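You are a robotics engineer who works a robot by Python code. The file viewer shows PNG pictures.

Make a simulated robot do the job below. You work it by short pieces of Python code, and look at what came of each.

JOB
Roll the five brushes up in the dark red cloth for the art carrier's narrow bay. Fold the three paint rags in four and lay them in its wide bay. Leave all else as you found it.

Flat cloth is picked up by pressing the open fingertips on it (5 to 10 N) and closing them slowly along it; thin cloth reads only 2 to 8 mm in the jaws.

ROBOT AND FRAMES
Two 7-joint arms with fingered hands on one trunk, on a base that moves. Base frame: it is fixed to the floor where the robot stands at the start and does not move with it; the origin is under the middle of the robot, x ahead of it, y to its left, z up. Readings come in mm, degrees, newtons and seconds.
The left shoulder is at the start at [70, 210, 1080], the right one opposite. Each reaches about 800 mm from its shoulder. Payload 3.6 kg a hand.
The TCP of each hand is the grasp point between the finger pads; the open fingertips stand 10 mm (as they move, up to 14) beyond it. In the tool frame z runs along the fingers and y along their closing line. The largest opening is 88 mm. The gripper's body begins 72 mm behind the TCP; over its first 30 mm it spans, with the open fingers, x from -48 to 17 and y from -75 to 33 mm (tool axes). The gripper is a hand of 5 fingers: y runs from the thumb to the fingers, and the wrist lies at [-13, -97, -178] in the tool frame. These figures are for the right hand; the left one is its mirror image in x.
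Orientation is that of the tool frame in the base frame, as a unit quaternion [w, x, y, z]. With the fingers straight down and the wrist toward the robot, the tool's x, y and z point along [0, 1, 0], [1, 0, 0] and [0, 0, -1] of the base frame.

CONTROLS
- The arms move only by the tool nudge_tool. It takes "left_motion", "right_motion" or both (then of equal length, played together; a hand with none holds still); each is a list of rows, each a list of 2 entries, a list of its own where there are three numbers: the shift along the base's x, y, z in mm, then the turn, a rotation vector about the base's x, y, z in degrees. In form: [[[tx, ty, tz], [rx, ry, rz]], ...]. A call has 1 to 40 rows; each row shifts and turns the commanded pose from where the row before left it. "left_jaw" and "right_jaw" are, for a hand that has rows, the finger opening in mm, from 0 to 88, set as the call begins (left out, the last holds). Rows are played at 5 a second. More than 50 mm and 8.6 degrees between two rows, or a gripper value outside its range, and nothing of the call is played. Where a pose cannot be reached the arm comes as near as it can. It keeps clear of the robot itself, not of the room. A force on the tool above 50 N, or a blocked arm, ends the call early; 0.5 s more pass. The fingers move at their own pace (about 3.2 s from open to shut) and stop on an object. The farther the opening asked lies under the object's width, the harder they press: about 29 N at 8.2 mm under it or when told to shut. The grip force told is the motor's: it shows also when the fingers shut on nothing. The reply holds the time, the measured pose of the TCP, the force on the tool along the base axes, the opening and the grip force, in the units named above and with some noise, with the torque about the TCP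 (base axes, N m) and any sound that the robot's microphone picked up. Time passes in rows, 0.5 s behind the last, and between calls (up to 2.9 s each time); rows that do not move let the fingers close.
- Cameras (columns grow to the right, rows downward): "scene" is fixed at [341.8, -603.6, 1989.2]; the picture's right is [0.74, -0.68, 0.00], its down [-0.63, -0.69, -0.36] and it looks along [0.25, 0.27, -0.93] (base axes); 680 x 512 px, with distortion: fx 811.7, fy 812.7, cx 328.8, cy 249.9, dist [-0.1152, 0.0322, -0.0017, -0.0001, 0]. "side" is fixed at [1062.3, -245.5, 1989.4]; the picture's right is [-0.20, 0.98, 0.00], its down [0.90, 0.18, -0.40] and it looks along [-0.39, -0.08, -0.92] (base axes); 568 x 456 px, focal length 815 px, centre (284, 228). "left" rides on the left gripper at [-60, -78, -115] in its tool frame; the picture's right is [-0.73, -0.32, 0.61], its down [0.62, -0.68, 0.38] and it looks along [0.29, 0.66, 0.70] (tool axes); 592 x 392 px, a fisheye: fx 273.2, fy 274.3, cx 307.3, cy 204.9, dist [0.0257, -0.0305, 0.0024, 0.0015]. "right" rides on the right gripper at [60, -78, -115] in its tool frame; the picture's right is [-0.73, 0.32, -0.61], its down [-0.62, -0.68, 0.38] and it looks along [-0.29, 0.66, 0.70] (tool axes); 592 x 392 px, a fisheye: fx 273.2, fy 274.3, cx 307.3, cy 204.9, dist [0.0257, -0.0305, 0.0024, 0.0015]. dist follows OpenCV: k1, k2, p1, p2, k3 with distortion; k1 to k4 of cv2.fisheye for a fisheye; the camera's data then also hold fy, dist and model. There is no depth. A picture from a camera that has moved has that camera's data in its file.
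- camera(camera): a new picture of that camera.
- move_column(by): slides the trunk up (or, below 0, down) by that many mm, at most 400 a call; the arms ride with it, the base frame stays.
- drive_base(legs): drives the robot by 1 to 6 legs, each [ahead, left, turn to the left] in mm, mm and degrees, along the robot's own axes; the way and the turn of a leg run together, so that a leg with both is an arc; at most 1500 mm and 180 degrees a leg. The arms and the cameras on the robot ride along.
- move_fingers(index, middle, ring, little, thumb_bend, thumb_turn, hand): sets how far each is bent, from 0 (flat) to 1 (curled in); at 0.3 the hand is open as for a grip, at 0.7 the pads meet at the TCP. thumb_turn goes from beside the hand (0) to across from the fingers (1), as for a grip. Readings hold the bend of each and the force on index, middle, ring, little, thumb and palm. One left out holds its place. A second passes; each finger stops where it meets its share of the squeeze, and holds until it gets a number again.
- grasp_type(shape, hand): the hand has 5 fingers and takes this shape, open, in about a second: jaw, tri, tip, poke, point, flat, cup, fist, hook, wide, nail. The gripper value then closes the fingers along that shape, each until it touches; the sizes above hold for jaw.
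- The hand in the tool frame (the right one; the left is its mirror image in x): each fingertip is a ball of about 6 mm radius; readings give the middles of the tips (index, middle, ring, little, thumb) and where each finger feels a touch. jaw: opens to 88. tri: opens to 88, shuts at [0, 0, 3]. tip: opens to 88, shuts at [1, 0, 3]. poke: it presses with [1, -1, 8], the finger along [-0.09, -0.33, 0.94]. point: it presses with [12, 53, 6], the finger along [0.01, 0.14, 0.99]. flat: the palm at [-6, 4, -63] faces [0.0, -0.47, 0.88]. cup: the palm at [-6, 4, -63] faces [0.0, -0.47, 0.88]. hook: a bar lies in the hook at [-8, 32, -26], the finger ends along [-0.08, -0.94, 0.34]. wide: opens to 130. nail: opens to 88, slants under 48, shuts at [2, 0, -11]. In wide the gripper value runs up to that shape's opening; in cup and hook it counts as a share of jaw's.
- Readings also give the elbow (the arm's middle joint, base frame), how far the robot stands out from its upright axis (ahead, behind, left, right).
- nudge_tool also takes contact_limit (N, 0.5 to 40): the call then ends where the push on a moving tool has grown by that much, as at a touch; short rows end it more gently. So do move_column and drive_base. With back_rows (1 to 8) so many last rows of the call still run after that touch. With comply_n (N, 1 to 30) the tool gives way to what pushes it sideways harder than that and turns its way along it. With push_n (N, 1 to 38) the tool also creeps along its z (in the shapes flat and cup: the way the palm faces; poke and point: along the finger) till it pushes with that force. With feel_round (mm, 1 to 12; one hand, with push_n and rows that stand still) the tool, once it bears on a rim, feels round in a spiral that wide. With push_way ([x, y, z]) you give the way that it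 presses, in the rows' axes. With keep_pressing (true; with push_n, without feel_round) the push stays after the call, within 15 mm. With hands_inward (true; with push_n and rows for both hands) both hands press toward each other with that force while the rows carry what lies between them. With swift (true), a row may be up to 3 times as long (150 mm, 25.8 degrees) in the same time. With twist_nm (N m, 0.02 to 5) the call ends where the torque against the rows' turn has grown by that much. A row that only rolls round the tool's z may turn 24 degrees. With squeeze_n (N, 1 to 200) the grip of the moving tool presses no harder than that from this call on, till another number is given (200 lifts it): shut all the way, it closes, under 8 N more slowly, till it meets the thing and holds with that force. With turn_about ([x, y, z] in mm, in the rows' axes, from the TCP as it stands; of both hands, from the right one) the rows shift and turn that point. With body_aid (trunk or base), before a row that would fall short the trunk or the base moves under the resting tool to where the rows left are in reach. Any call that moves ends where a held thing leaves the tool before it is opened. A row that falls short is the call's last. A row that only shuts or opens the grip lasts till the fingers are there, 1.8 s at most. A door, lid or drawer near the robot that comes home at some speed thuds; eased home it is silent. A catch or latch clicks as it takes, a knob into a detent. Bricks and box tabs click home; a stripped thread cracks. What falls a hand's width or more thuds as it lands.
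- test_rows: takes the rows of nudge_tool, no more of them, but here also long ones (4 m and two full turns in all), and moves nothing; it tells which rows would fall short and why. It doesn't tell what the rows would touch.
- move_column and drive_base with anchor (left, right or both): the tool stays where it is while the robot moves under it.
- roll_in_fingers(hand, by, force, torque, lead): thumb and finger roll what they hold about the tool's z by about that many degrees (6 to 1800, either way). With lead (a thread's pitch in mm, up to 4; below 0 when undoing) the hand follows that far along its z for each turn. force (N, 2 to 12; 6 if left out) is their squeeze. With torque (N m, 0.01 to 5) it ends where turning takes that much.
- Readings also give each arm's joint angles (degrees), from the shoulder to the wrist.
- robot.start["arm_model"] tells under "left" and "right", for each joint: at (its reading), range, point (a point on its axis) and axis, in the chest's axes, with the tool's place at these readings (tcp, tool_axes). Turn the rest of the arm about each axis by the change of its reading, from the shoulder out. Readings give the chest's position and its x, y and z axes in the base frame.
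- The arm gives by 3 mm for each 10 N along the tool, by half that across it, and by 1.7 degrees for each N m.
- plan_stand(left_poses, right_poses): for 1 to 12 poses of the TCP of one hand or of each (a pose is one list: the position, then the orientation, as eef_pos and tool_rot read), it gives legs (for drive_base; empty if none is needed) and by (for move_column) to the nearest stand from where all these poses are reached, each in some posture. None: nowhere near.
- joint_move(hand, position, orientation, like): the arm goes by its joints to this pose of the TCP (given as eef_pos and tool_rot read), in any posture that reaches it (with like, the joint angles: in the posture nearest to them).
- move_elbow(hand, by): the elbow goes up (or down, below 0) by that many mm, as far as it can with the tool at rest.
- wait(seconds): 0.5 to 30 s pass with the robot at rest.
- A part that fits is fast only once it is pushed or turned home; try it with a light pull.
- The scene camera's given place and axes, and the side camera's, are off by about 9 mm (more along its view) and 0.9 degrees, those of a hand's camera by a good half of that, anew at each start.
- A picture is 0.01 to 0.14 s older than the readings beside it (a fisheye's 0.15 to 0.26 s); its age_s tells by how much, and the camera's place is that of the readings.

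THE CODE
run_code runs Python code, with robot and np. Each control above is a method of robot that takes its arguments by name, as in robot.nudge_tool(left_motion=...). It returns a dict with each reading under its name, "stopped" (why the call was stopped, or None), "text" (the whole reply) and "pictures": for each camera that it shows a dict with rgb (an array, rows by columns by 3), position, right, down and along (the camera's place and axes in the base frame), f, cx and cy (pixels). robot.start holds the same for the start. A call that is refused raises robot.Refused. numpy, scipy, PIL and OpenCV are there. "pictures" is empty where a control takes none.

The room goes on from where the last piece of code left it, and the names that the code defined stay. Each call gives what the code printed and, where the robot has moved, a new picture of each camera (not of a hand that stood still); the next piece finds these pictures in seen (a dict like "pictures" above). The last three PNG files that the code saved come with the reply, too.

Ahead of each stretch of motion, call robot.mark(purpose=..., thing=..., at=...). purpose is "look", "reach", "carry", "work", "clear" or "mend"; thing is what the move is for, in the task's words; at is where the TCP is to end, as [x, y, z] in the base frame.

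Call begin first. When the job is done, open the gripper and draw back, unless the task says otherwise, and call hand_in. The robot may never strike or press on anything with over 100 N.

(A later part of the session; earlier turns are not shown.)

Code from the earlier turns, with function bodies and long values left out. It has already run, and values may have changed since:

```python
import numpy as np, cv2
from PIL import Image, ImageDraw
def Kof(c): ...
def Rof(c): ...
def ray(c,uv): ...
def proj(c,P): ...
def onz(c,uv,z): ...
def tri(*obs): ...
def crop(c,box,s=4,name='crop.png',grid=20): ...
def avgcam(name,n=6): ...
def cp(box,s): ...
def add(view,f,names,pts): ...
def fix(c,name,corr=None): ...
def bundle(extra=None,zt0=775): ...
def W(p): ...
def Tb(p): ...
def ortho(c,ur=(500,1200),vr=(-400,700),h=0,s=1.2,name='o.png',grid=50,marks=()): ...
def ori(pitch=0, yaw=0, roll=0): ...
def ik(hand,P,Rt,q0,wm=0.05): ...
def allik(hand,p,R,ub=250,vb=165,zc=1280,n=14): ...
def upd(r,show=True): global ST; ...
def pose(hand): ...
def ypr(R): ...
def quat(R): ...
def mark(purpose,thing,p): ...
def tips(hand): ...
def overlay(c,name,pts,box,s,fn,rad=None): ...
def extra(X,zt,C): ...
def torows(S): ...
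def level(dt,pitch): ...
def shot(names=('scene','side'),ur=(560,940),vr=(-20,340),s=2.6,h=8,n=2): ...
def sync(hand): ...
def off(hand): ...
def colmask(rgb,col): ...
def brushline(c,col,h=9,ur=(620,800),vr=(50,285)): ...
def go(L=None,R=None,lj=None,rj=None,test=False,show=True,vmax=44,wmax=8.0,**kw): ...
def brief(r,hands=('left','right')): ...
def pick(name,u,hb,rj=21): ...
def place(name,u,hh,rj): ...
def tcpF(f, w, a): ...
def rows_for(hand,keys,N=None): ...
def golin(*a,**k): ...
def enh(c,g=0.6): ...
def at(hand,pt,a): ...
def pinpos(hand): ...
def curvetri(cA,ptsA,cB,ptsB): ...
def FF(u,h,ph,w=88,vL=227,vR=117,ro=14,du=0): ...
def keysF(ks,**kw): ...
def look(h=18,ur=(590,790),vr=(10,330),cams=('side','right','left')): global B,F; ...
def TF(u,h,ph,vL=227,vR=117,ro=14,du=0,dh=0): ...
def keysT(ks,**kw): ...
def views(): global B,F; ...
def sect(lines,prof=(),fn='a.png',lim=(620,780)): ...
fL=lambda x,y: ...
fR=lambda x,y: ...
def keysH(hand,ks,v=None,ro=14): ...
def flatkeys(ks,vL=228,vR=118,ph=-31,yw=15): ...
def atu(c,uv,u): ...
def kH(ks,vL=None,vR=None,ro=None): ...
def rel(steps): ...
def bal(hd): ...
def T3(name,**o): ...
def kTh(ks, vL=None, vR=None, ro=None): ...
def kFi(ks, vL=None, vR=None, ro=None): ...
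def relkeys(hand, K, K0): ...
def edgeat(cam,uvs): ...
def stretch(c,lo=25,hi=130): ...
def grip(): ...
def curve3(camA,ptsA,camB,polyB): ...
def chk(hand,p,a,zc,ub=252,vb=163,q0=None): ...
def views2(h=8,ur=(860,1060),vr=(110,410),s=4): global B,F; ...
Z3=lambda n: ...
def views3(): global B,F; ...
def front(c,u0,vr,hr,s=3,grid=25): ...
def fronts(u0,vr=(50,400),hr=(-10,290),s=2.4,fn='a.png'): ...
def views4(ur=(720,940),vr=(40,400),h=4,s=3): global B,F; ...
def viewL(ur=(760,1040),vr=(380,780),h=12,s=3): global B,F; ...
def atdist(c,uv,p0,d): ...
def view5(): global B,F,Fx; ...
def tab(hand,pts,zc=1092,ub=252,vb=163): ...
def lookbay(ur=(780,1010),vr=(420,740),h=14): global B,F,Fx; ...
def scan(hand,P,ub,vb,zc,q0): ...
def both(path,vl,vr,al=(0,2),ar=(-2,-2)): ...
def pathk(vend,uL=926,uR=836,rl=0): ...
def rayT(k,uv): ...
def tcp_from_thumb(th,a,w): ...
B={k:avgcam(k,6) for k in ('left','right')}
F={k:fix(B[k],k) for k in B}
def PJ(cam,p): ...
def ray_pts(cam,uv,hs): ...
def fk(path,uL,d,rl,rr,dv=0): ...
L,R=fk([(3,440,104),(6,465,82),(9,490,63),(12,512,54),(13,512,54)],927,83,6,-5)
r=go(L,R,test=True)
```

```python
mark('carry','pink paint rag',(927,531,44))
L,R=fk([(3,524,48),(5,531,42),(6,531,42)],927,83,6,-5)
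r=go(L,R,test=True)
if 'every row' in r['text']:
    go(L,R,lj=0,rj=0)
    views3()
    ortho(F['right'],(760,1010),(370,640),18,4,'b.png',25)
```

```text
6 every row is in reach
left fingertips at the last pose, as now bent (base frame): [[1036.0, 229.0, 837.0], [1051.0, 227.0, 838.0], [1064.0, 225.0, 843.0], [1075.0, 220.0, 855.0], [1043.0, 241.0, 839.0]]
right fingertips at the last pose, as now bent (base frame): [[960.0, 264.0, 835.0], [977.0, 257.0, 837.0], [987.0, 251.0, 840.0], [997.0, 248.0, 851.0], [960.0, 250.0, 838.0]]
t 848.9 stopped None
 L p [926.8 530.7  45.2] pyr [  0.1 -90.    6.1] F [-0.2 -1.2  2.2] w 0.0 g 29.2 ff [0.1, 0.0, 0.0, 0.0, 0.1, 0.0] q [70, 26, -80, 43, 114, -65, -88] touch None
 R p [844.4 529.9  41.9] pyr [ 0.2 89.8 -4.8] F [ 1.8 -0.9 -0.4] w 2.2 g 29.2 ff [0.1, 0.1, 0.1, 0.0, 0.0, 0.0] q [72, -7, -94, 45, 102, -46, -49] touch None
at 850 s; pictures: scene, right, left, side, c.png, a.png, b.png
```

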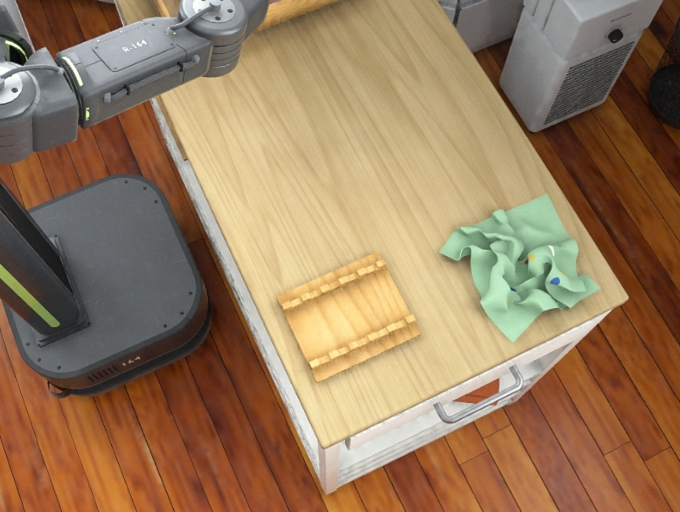

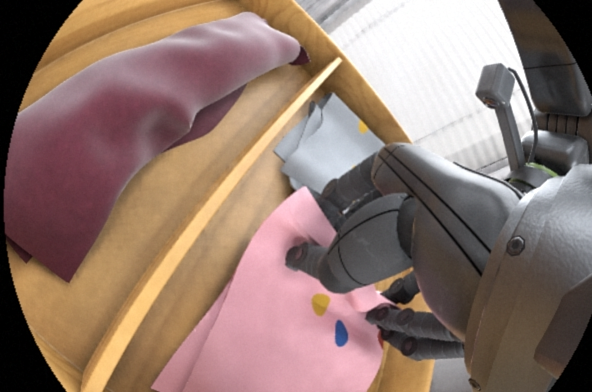

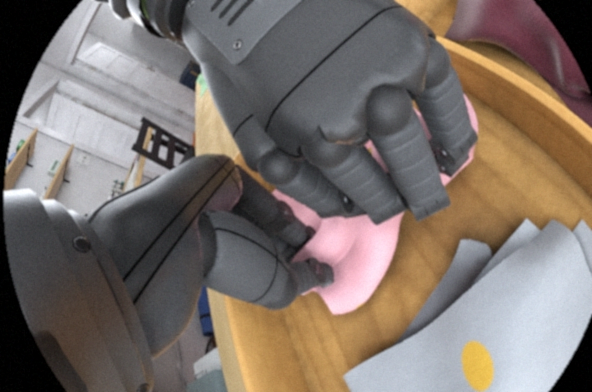

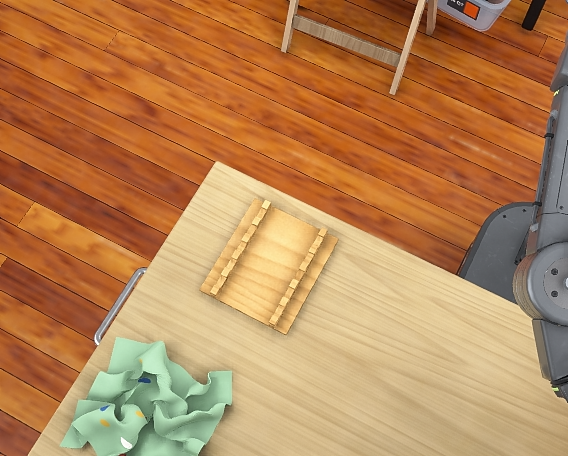

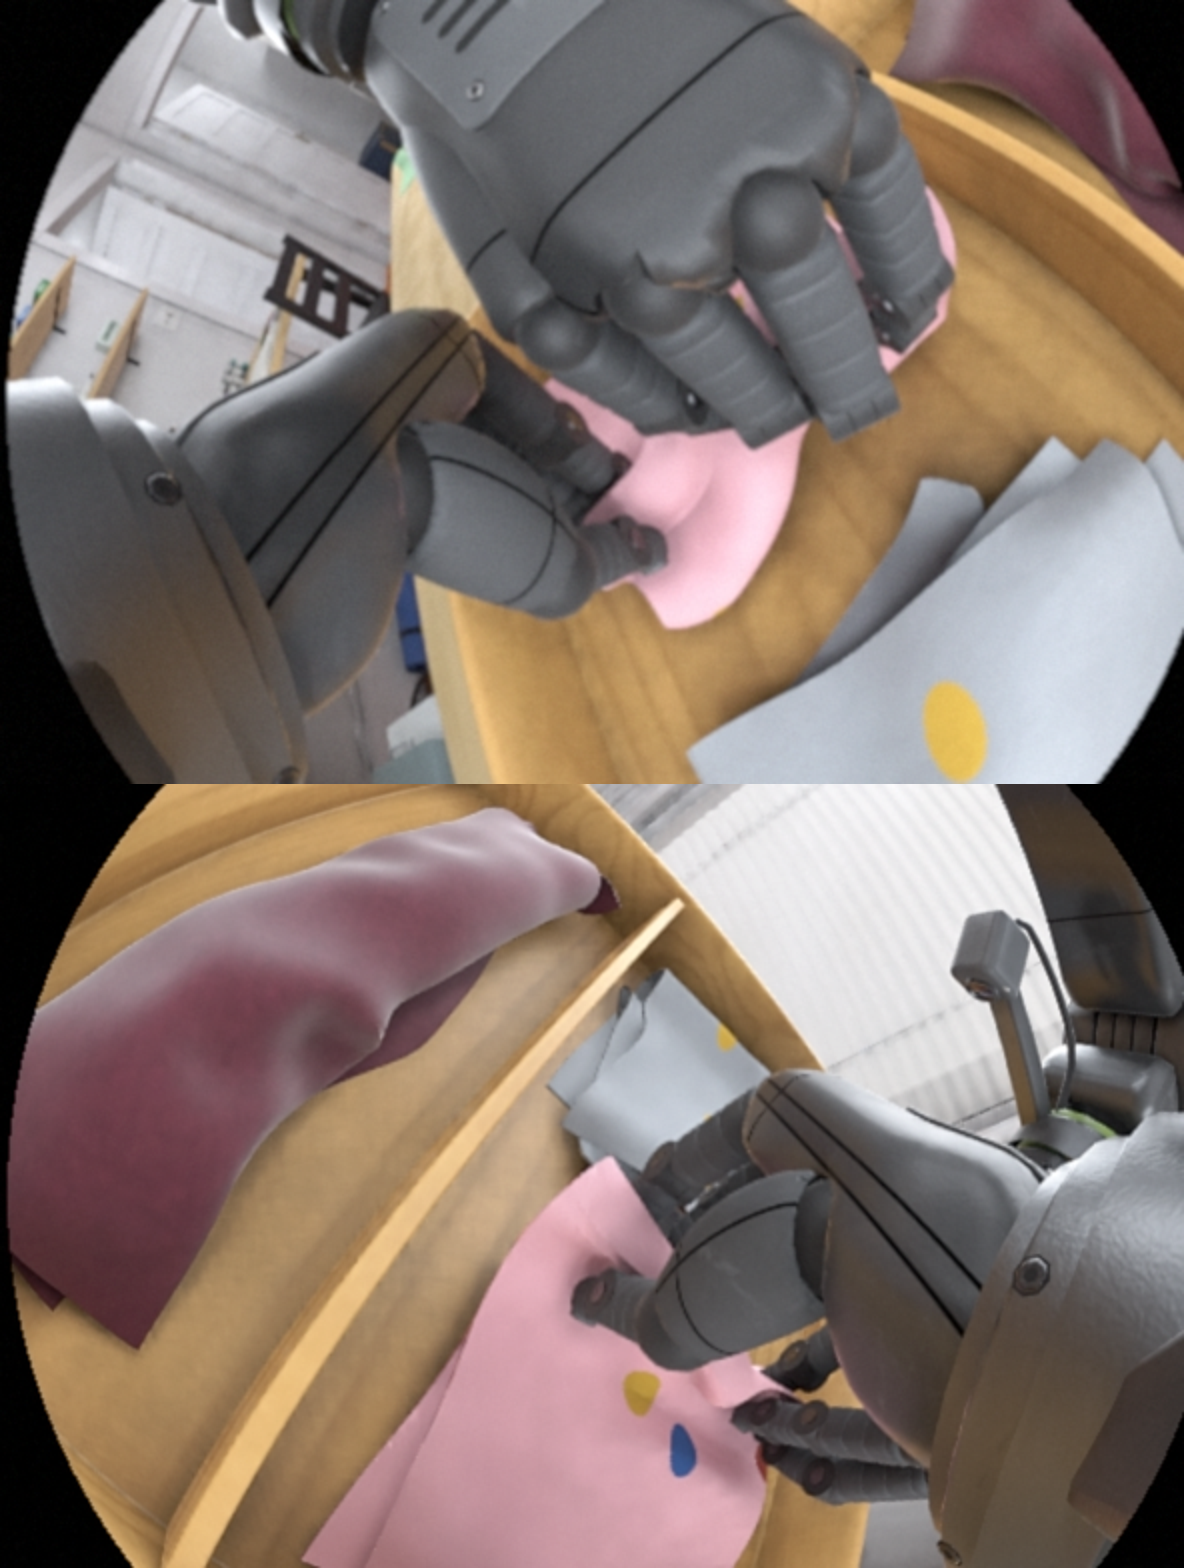

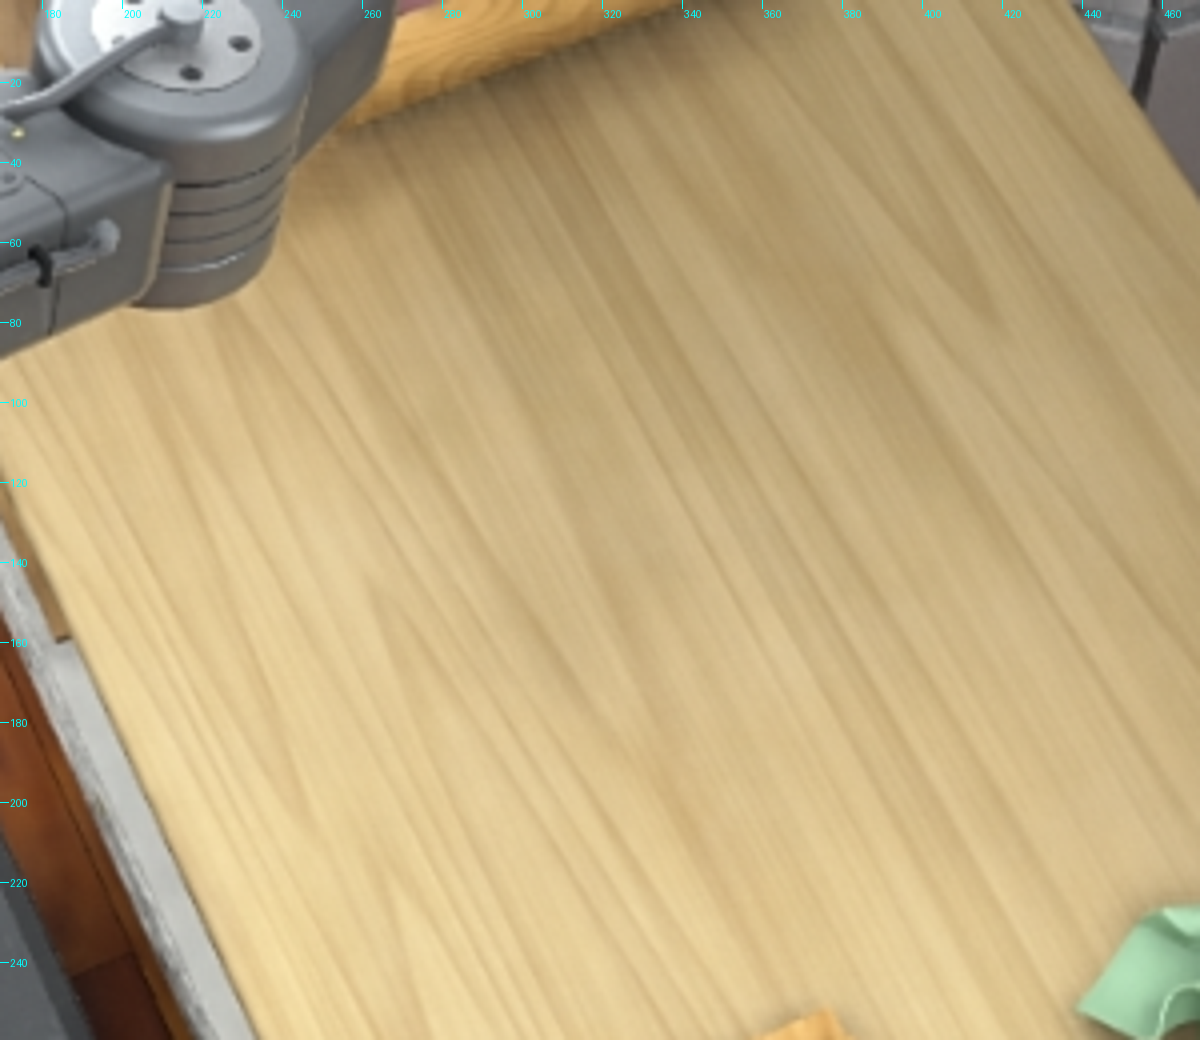

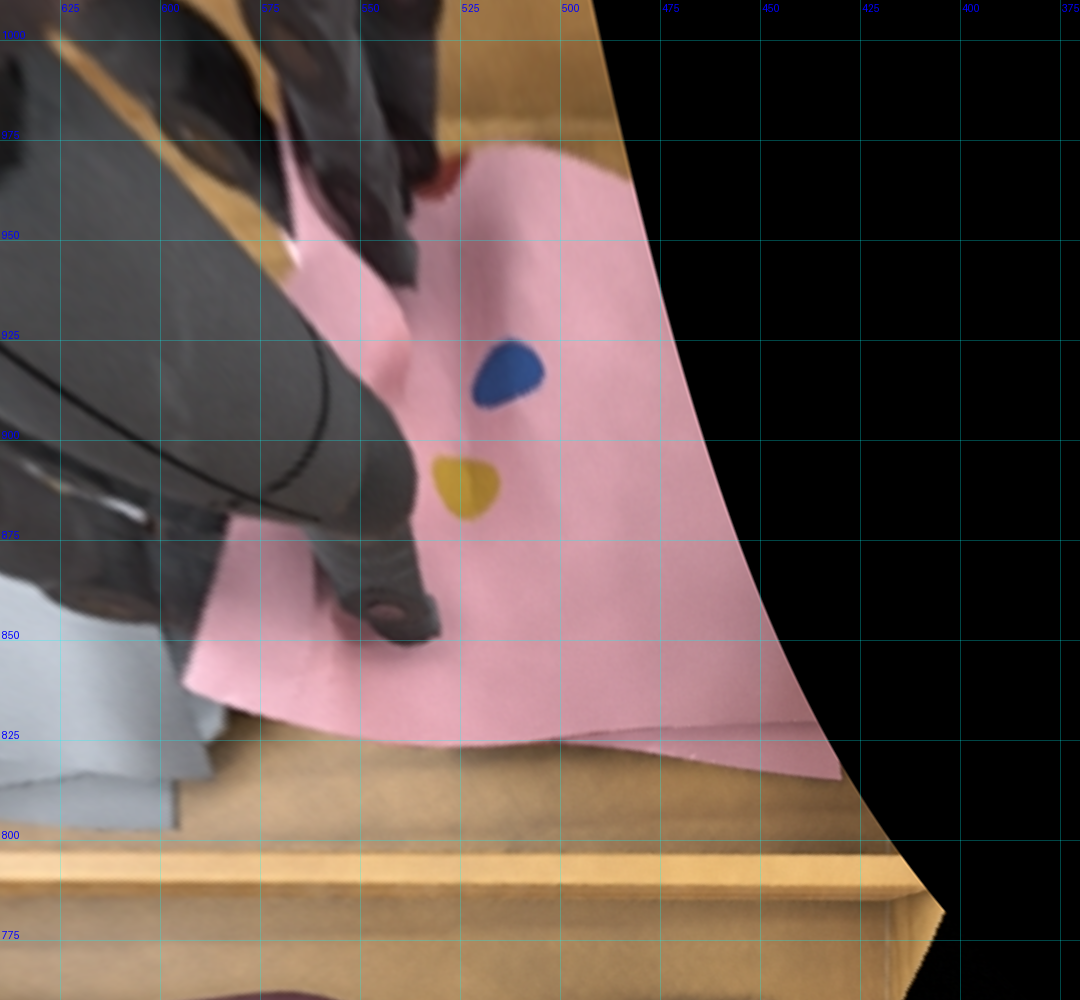

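```python
mark('clear','pink paint rag',(925,545,120))
L,R=fk([(4,541,44),(6,548,56),(8,548,82),(11,540,120),(12,540,120)],927,83,6,-5)
r=go(L,R,test=True)
if 'every row' in r['text']:
    go(L,R,lj=30,rj=30)
    lookbay((770,1010),(400,740),20)
    Image.fromarray(enh(B['right'],.9)['rgb']).resize((1184,784),Image.BICUBIC).save('b.png')
```

```text
12 every row is in reach
left fingertips at the last pose, as now bent (base frame): [[1039.0, 238.0, 915.0], [1053.0, 235.0, 916.0], [1067.0, 233.0, 921.0], [1078.0, 229.0, 933.0], [1046.0, 249.0, 917.0]]
right fingertips at the last pose, as now bent (base frame): [[963.0, 272.0, 913.0], [979.0, 266.0, 915.0], [990.0, 260.0, 918.0], [1000.0, 256.0, 929.0], [963.0, 259.0, 916.0]]
t 853.7 stopped None
 L p [926.9 539.5 123.3] pyr [  0.1 -90.    6.1] F [0.8 0.5 0.6] w 30.5 g 0.0 ff [0.0, 0.1, 0.0, 0.0, 0.1, 0.0] q [77, 32, -81, 53, 114, -69, -80] touch None
 R p [844.4 538.5 120. ] pyr [ 0.2 89.8 -4.8] F [ 0.1 -0.9 -1.1] w 30.0 g 0.1 ff [0.0, 0.0, 0.1, 0.1, 0.0, 0.0] q [80, -5, -91, 54, 100, -51, -40] touch None
at 854 s; pictures: scene, right, left, side, a.png, c.png, b.png
```

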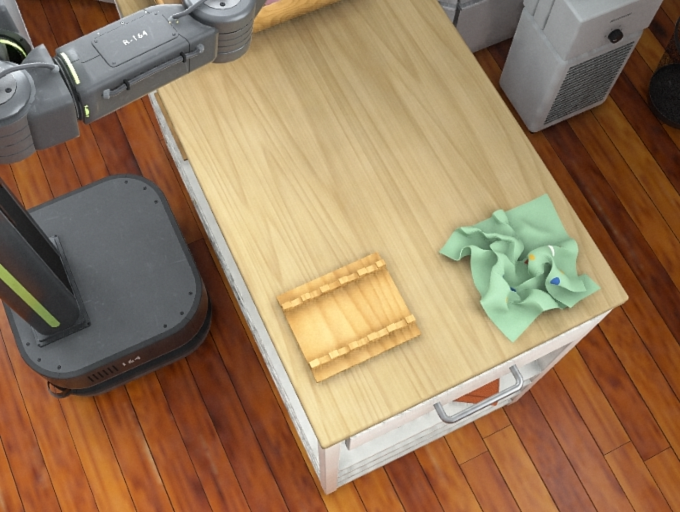

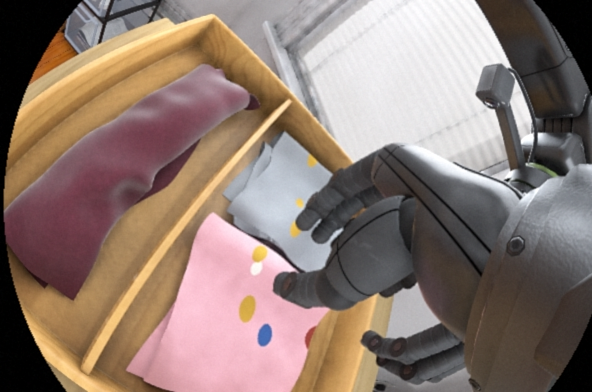

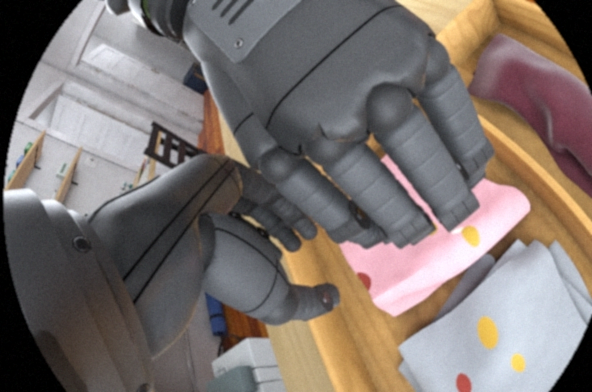

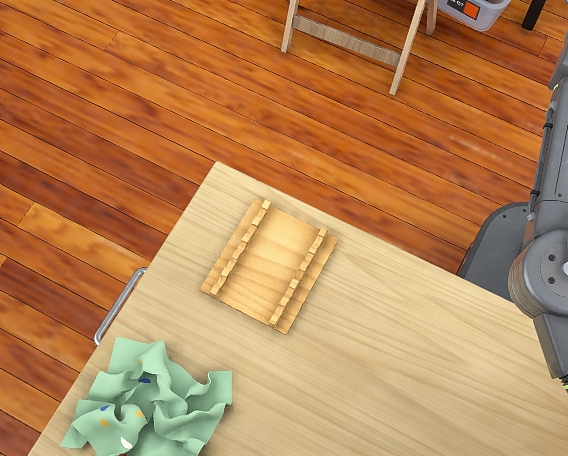

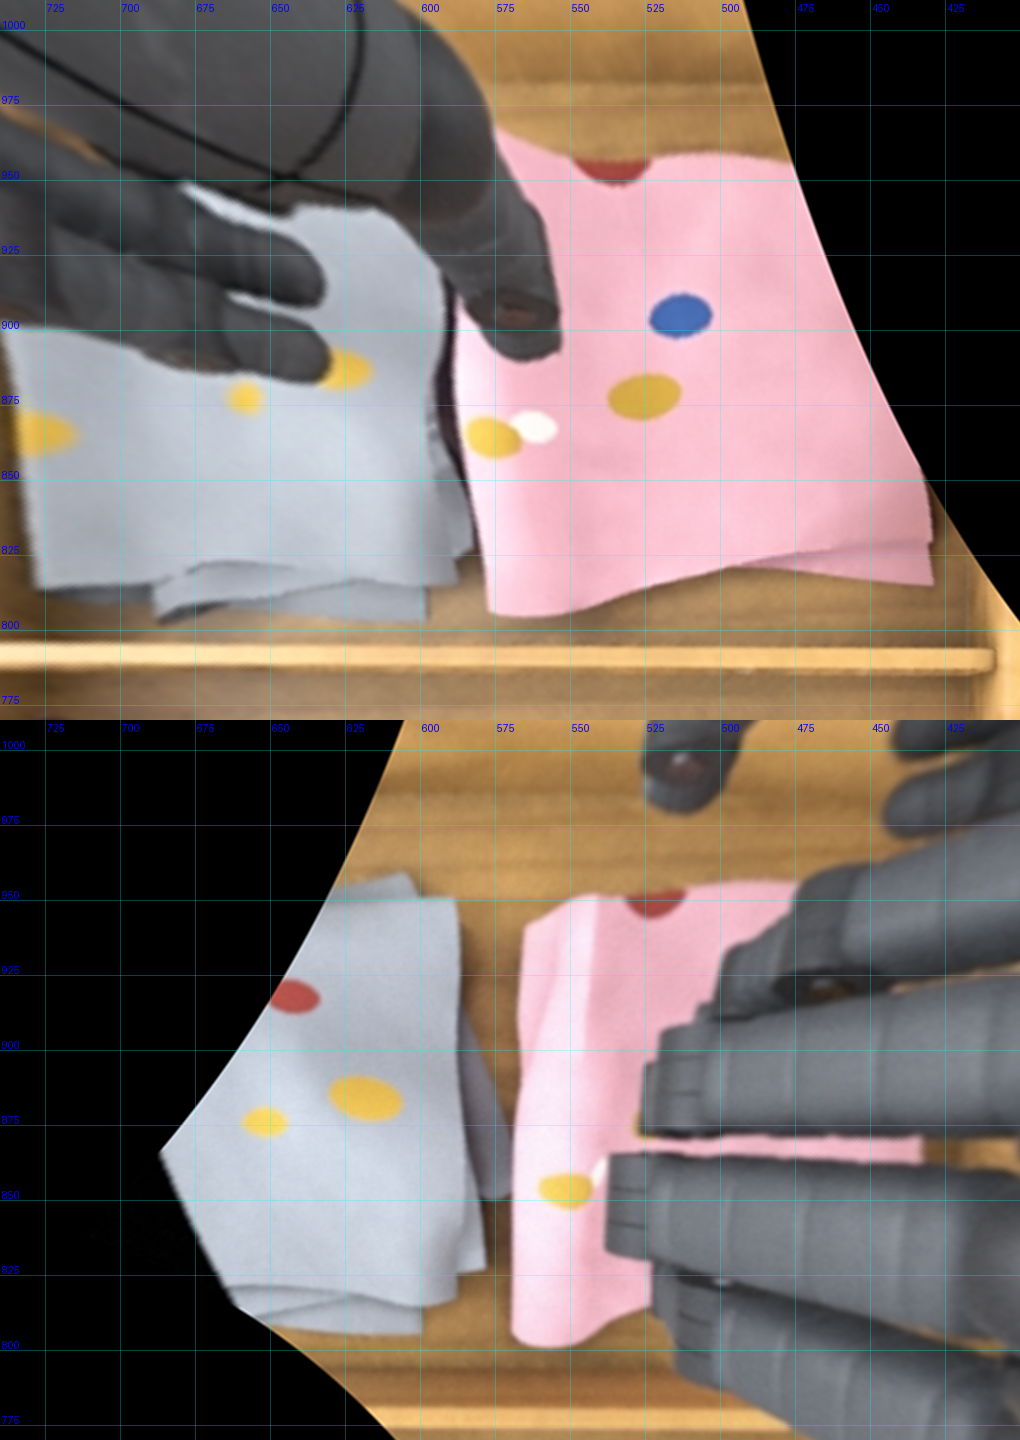

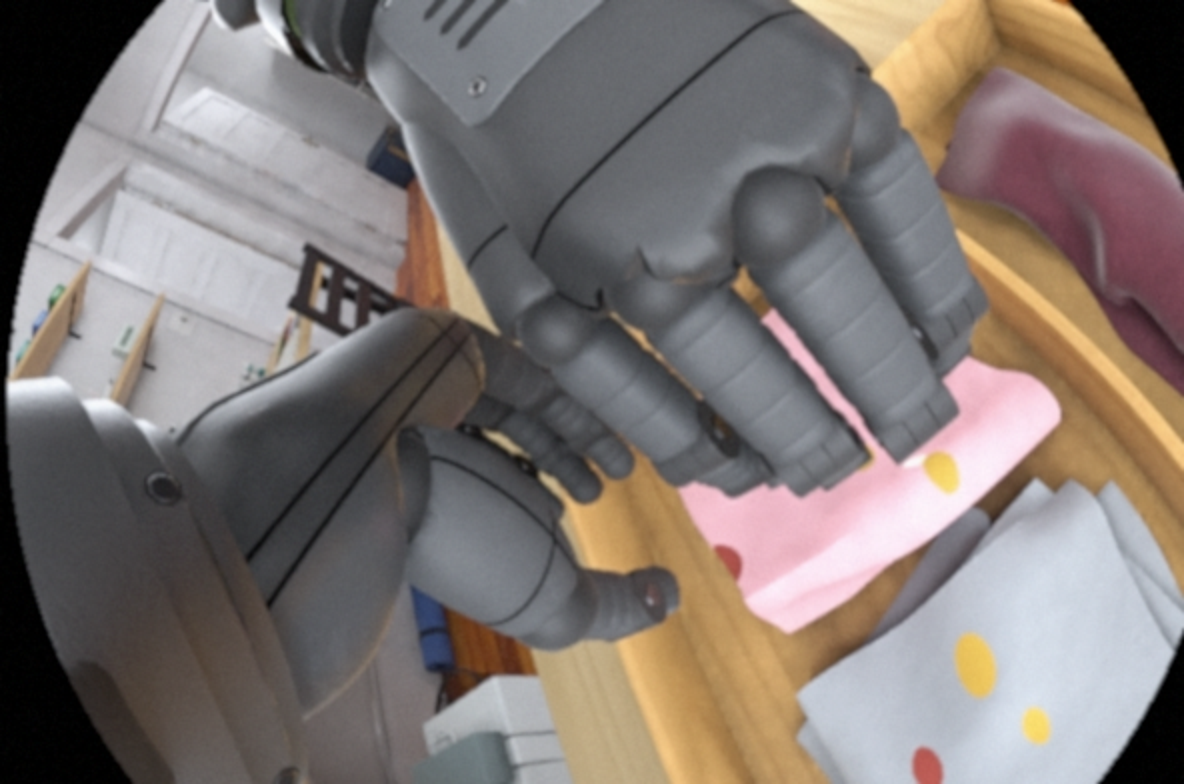

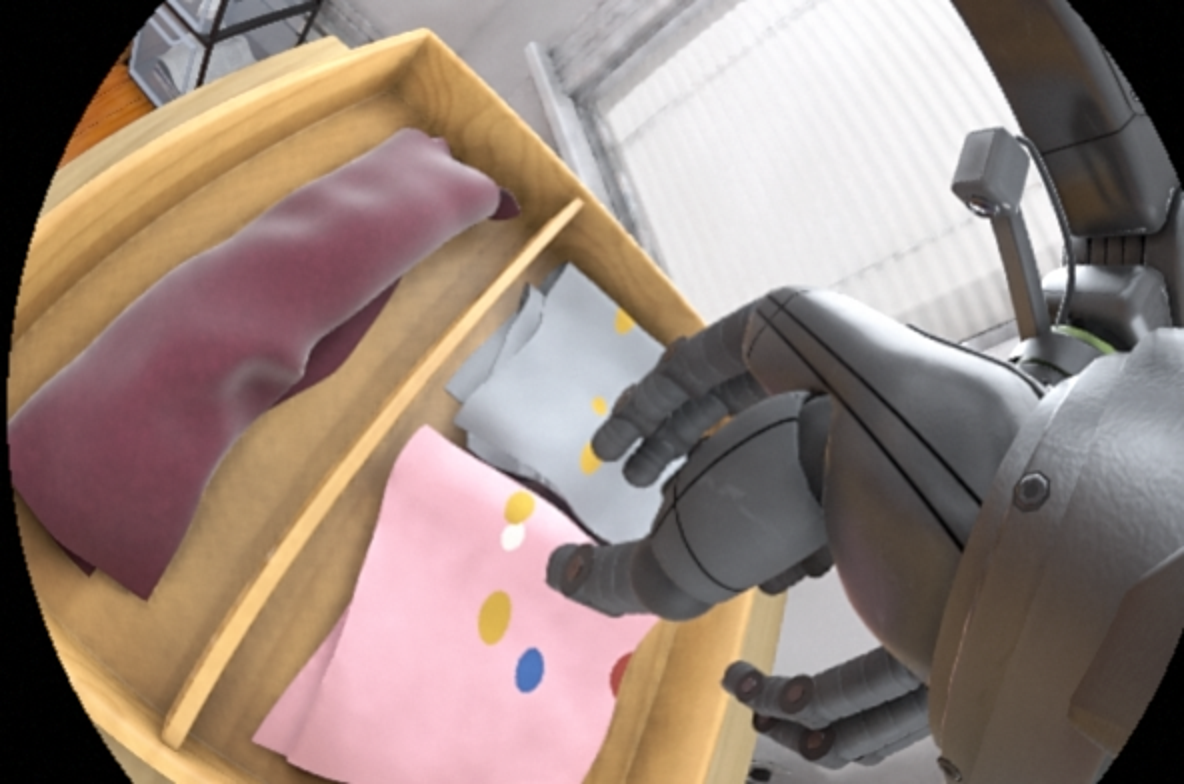

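```python
T3('pink yellow',left=(470,236),right=(260,254))
B={k:avgcam(k,6) for k in ('scene','side')}; F={k:fix(B[k],k) for k in B}; Fx=F
a=[ortho(F[k],(830,1130),(-330,-50),10,3.5,None,25) for k in ('scene','side')]
a[0].save('a.png'); a[1].save('b.png')
im=Image.new('RGB',(1260,2000))
im.paste(crop(B['scene'],(430,185,610,350),7,'t.png',10),(0,0)); im.paste(crop(B['side'],(55,330,240,456),6,'t.png',10),(0,1170)); im.save('c.png')
```

```text
pink yellow [851.1 560.   49.8] [0.5, 0.5]
at 854 s; pictures: b.png, t.png, c.png
```

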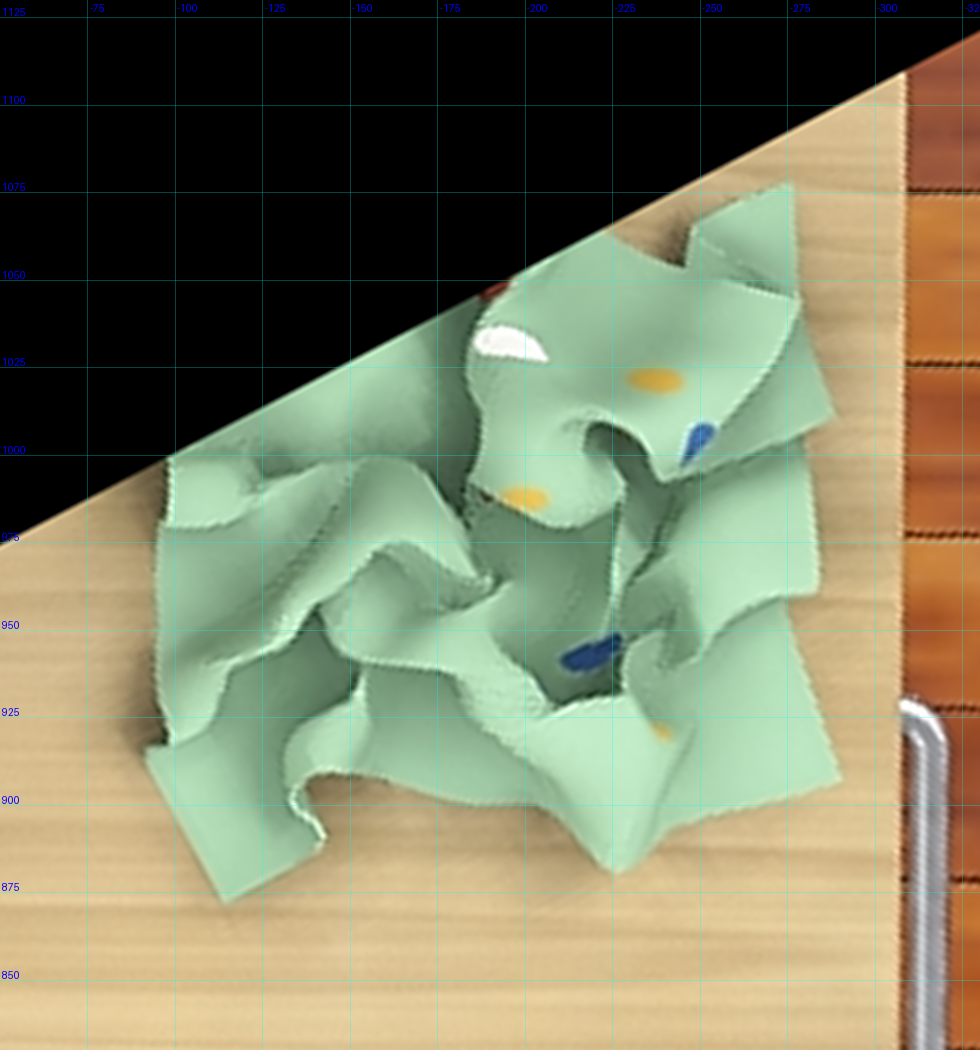

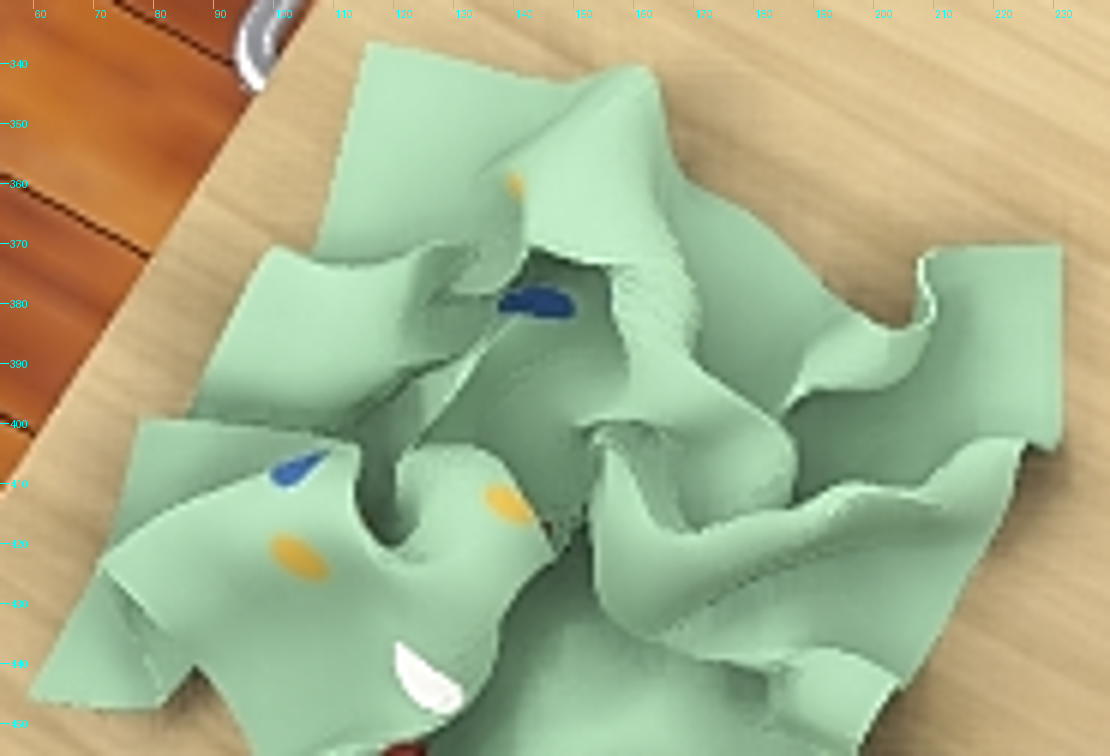

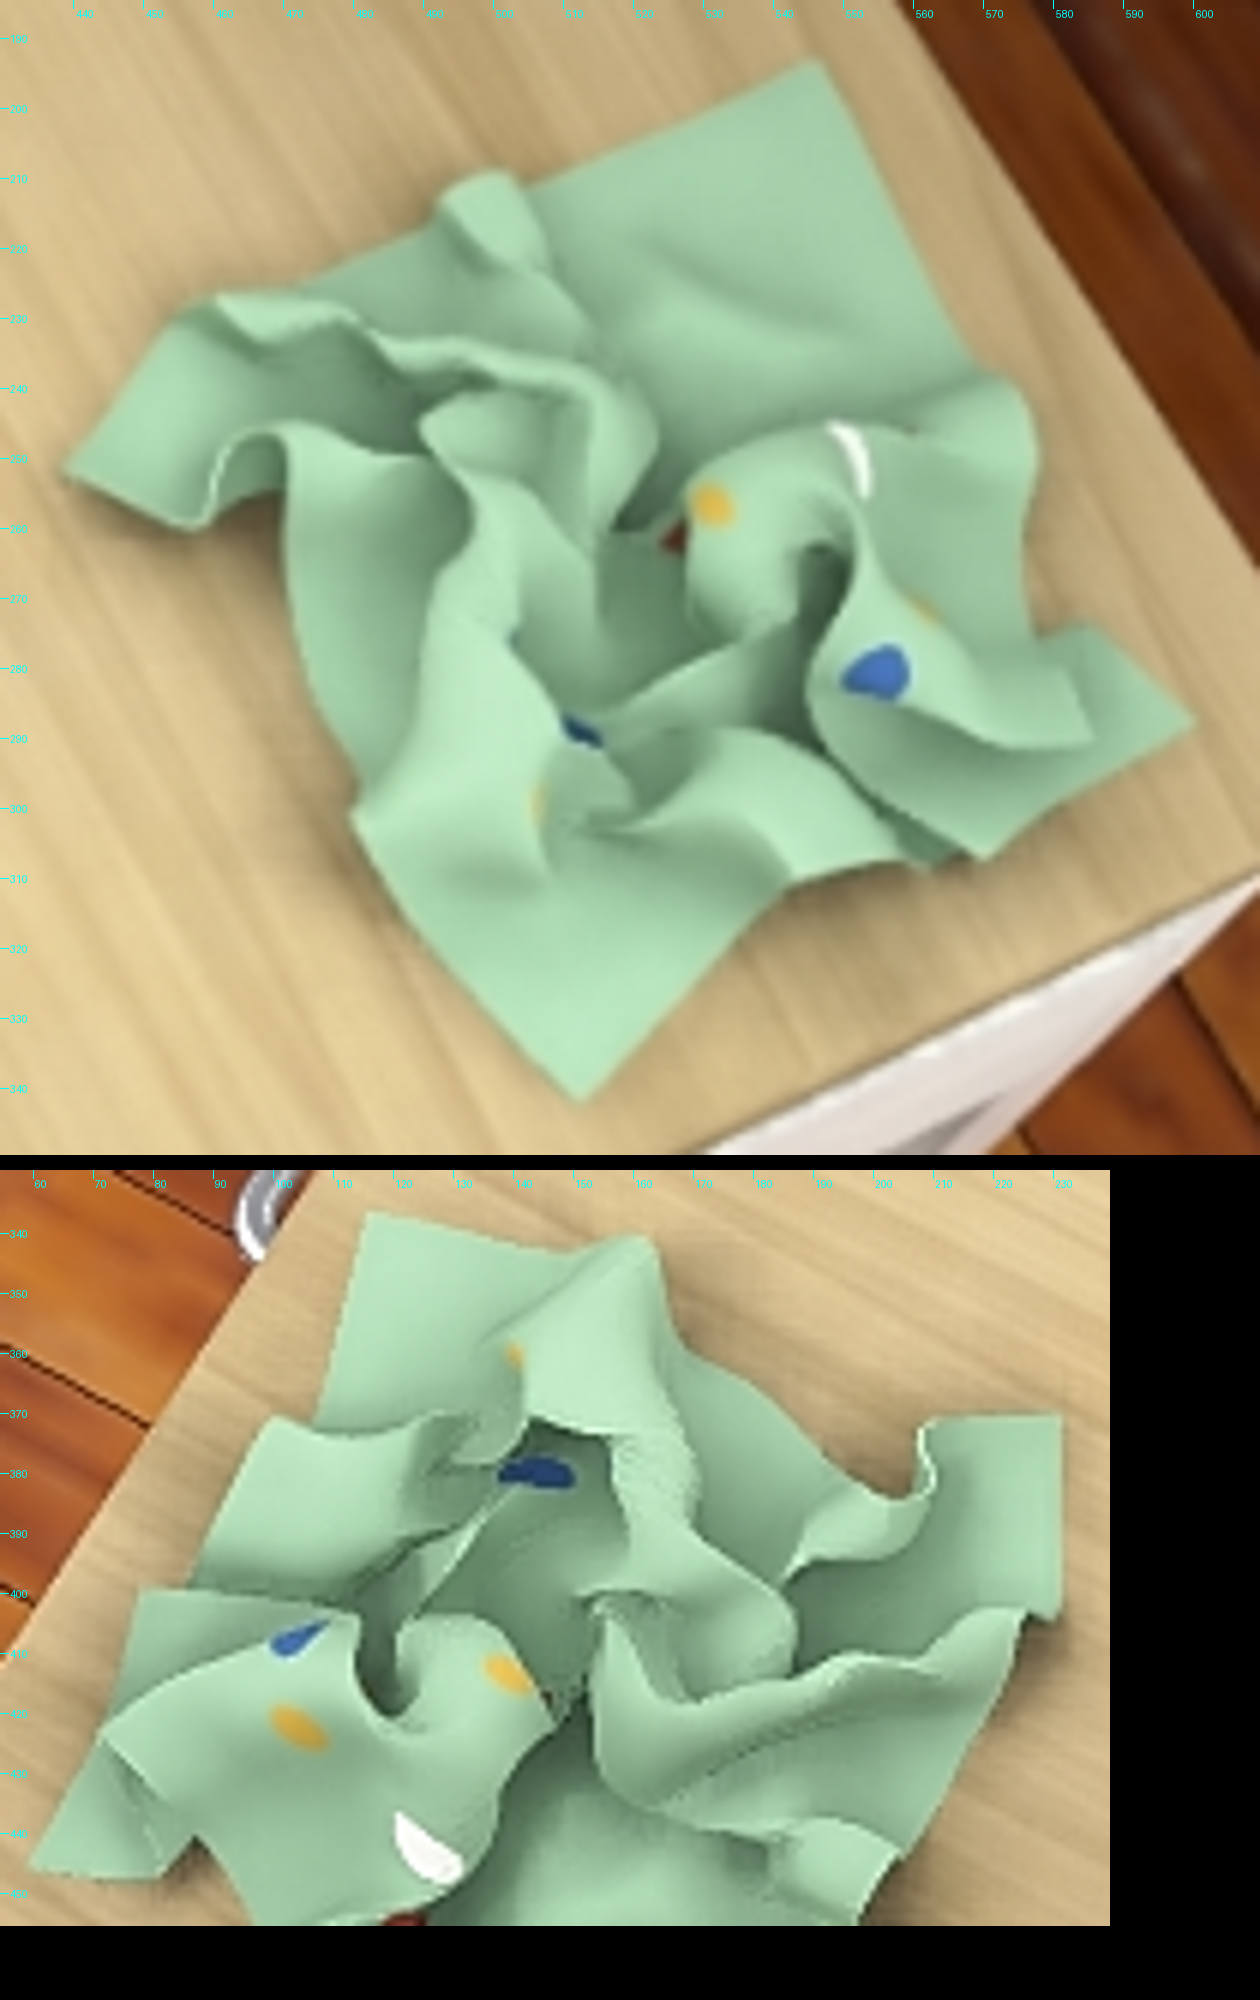

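```python
aL=(-28,-13,0); aR=(-28,13,0)
pl=tcp_from_thumb((891,-120,120),aL,60); pr=tcp_from_thumb((916,-268,120),aR,60); print(pl,pr)
DV=511
Lk=[(4,(925,535,140),(0,-75,4)),(9,(920,480,145),(-10,-45,0)),(14,tuple(pl+[0,DV,0]),aL)]
Rk=[(4,(835,440,140),(0,72,-3)),(9,(870,310,145),(-10,42,0)),(14,tuple(pr+[0,DV,0]),aR)]
r=go(Lk,Rk,test=True)
```

```text
[ 920.8 -126.9  141.3] [ 945.8 -261.1  141.3]
17 every row is in reach
left fingertips at the last pose, as now bent (base frame): [[1008.0, 78.0, 945.0], [1015.0, 90.0, 945.0], [1020.0, 103.0, 948.0], [1024.0, 116.0, 958.0], [977.0, 102.0, 925.0]]
right fingertips at the last pose, as now bent (base frame): [[997.0, -40.0, 945.0], [996.0, -54.0, 945.0], [993.0, -68.0, 948.0], [989.0, -80.0, 958.0], [959.0, -42.0, 925.0]]
at 854 s; pictures: scene, side
```

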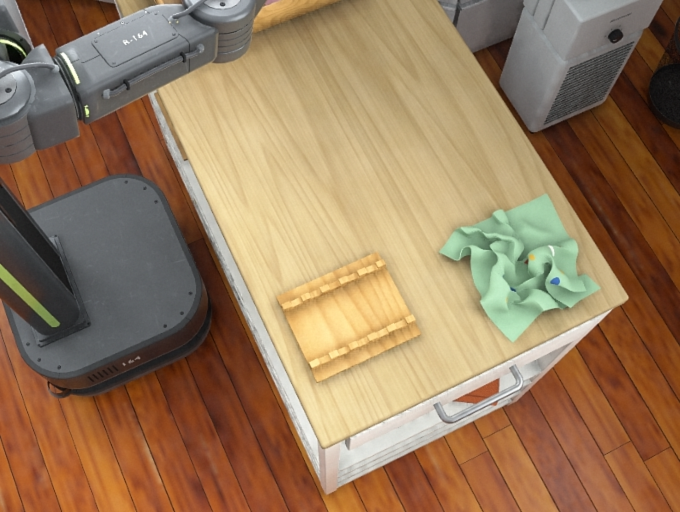

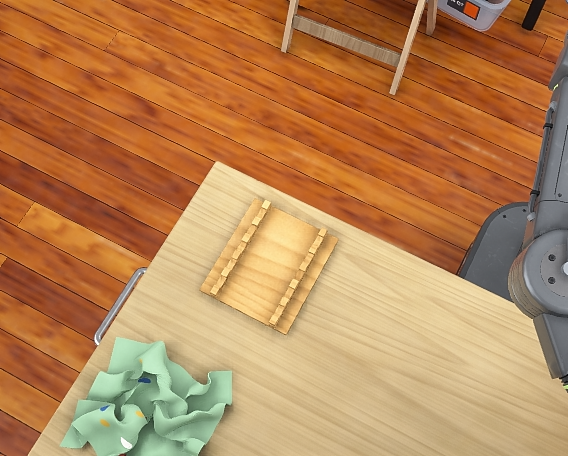

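```python
B={k:avgcam(k,5) for k in ('left','right')}; F={k:fix(B[k],k) for k in B}; Fx=F
T3('pink yellow',left=(470,236),right=(260,254))
T3('pink red',left=(364,282),right=(311,338))
T3('pink near crease',left=(526,198),right=(213,213))
T3('grey yellow big',left=(488,333),right=(296,229))
T3('grey yellow small',left=(518,363),right=(300,203))
crop(enh(B['left'],.9),(330,160,592,392),5,'a.png',10)
crop(enh(B['right'],.9),(110,120,360,392),5,'b.png',10)
```

```text
pink yellow [851.1 560.   49.8] [0.5, 0.5]
pink red [941.3 529.5  36.6] [0.0, 0.0]
pink near crease [802.7 565.9  40.1] [0.8, 0.8]
grey yellow big [879.8 618.8  32.1] [0.1, 0.1]
grey yellow small [872.3 650.9  29.7] [0.3, 0.3]
at 854 s; pictures: a.png, b.png
```

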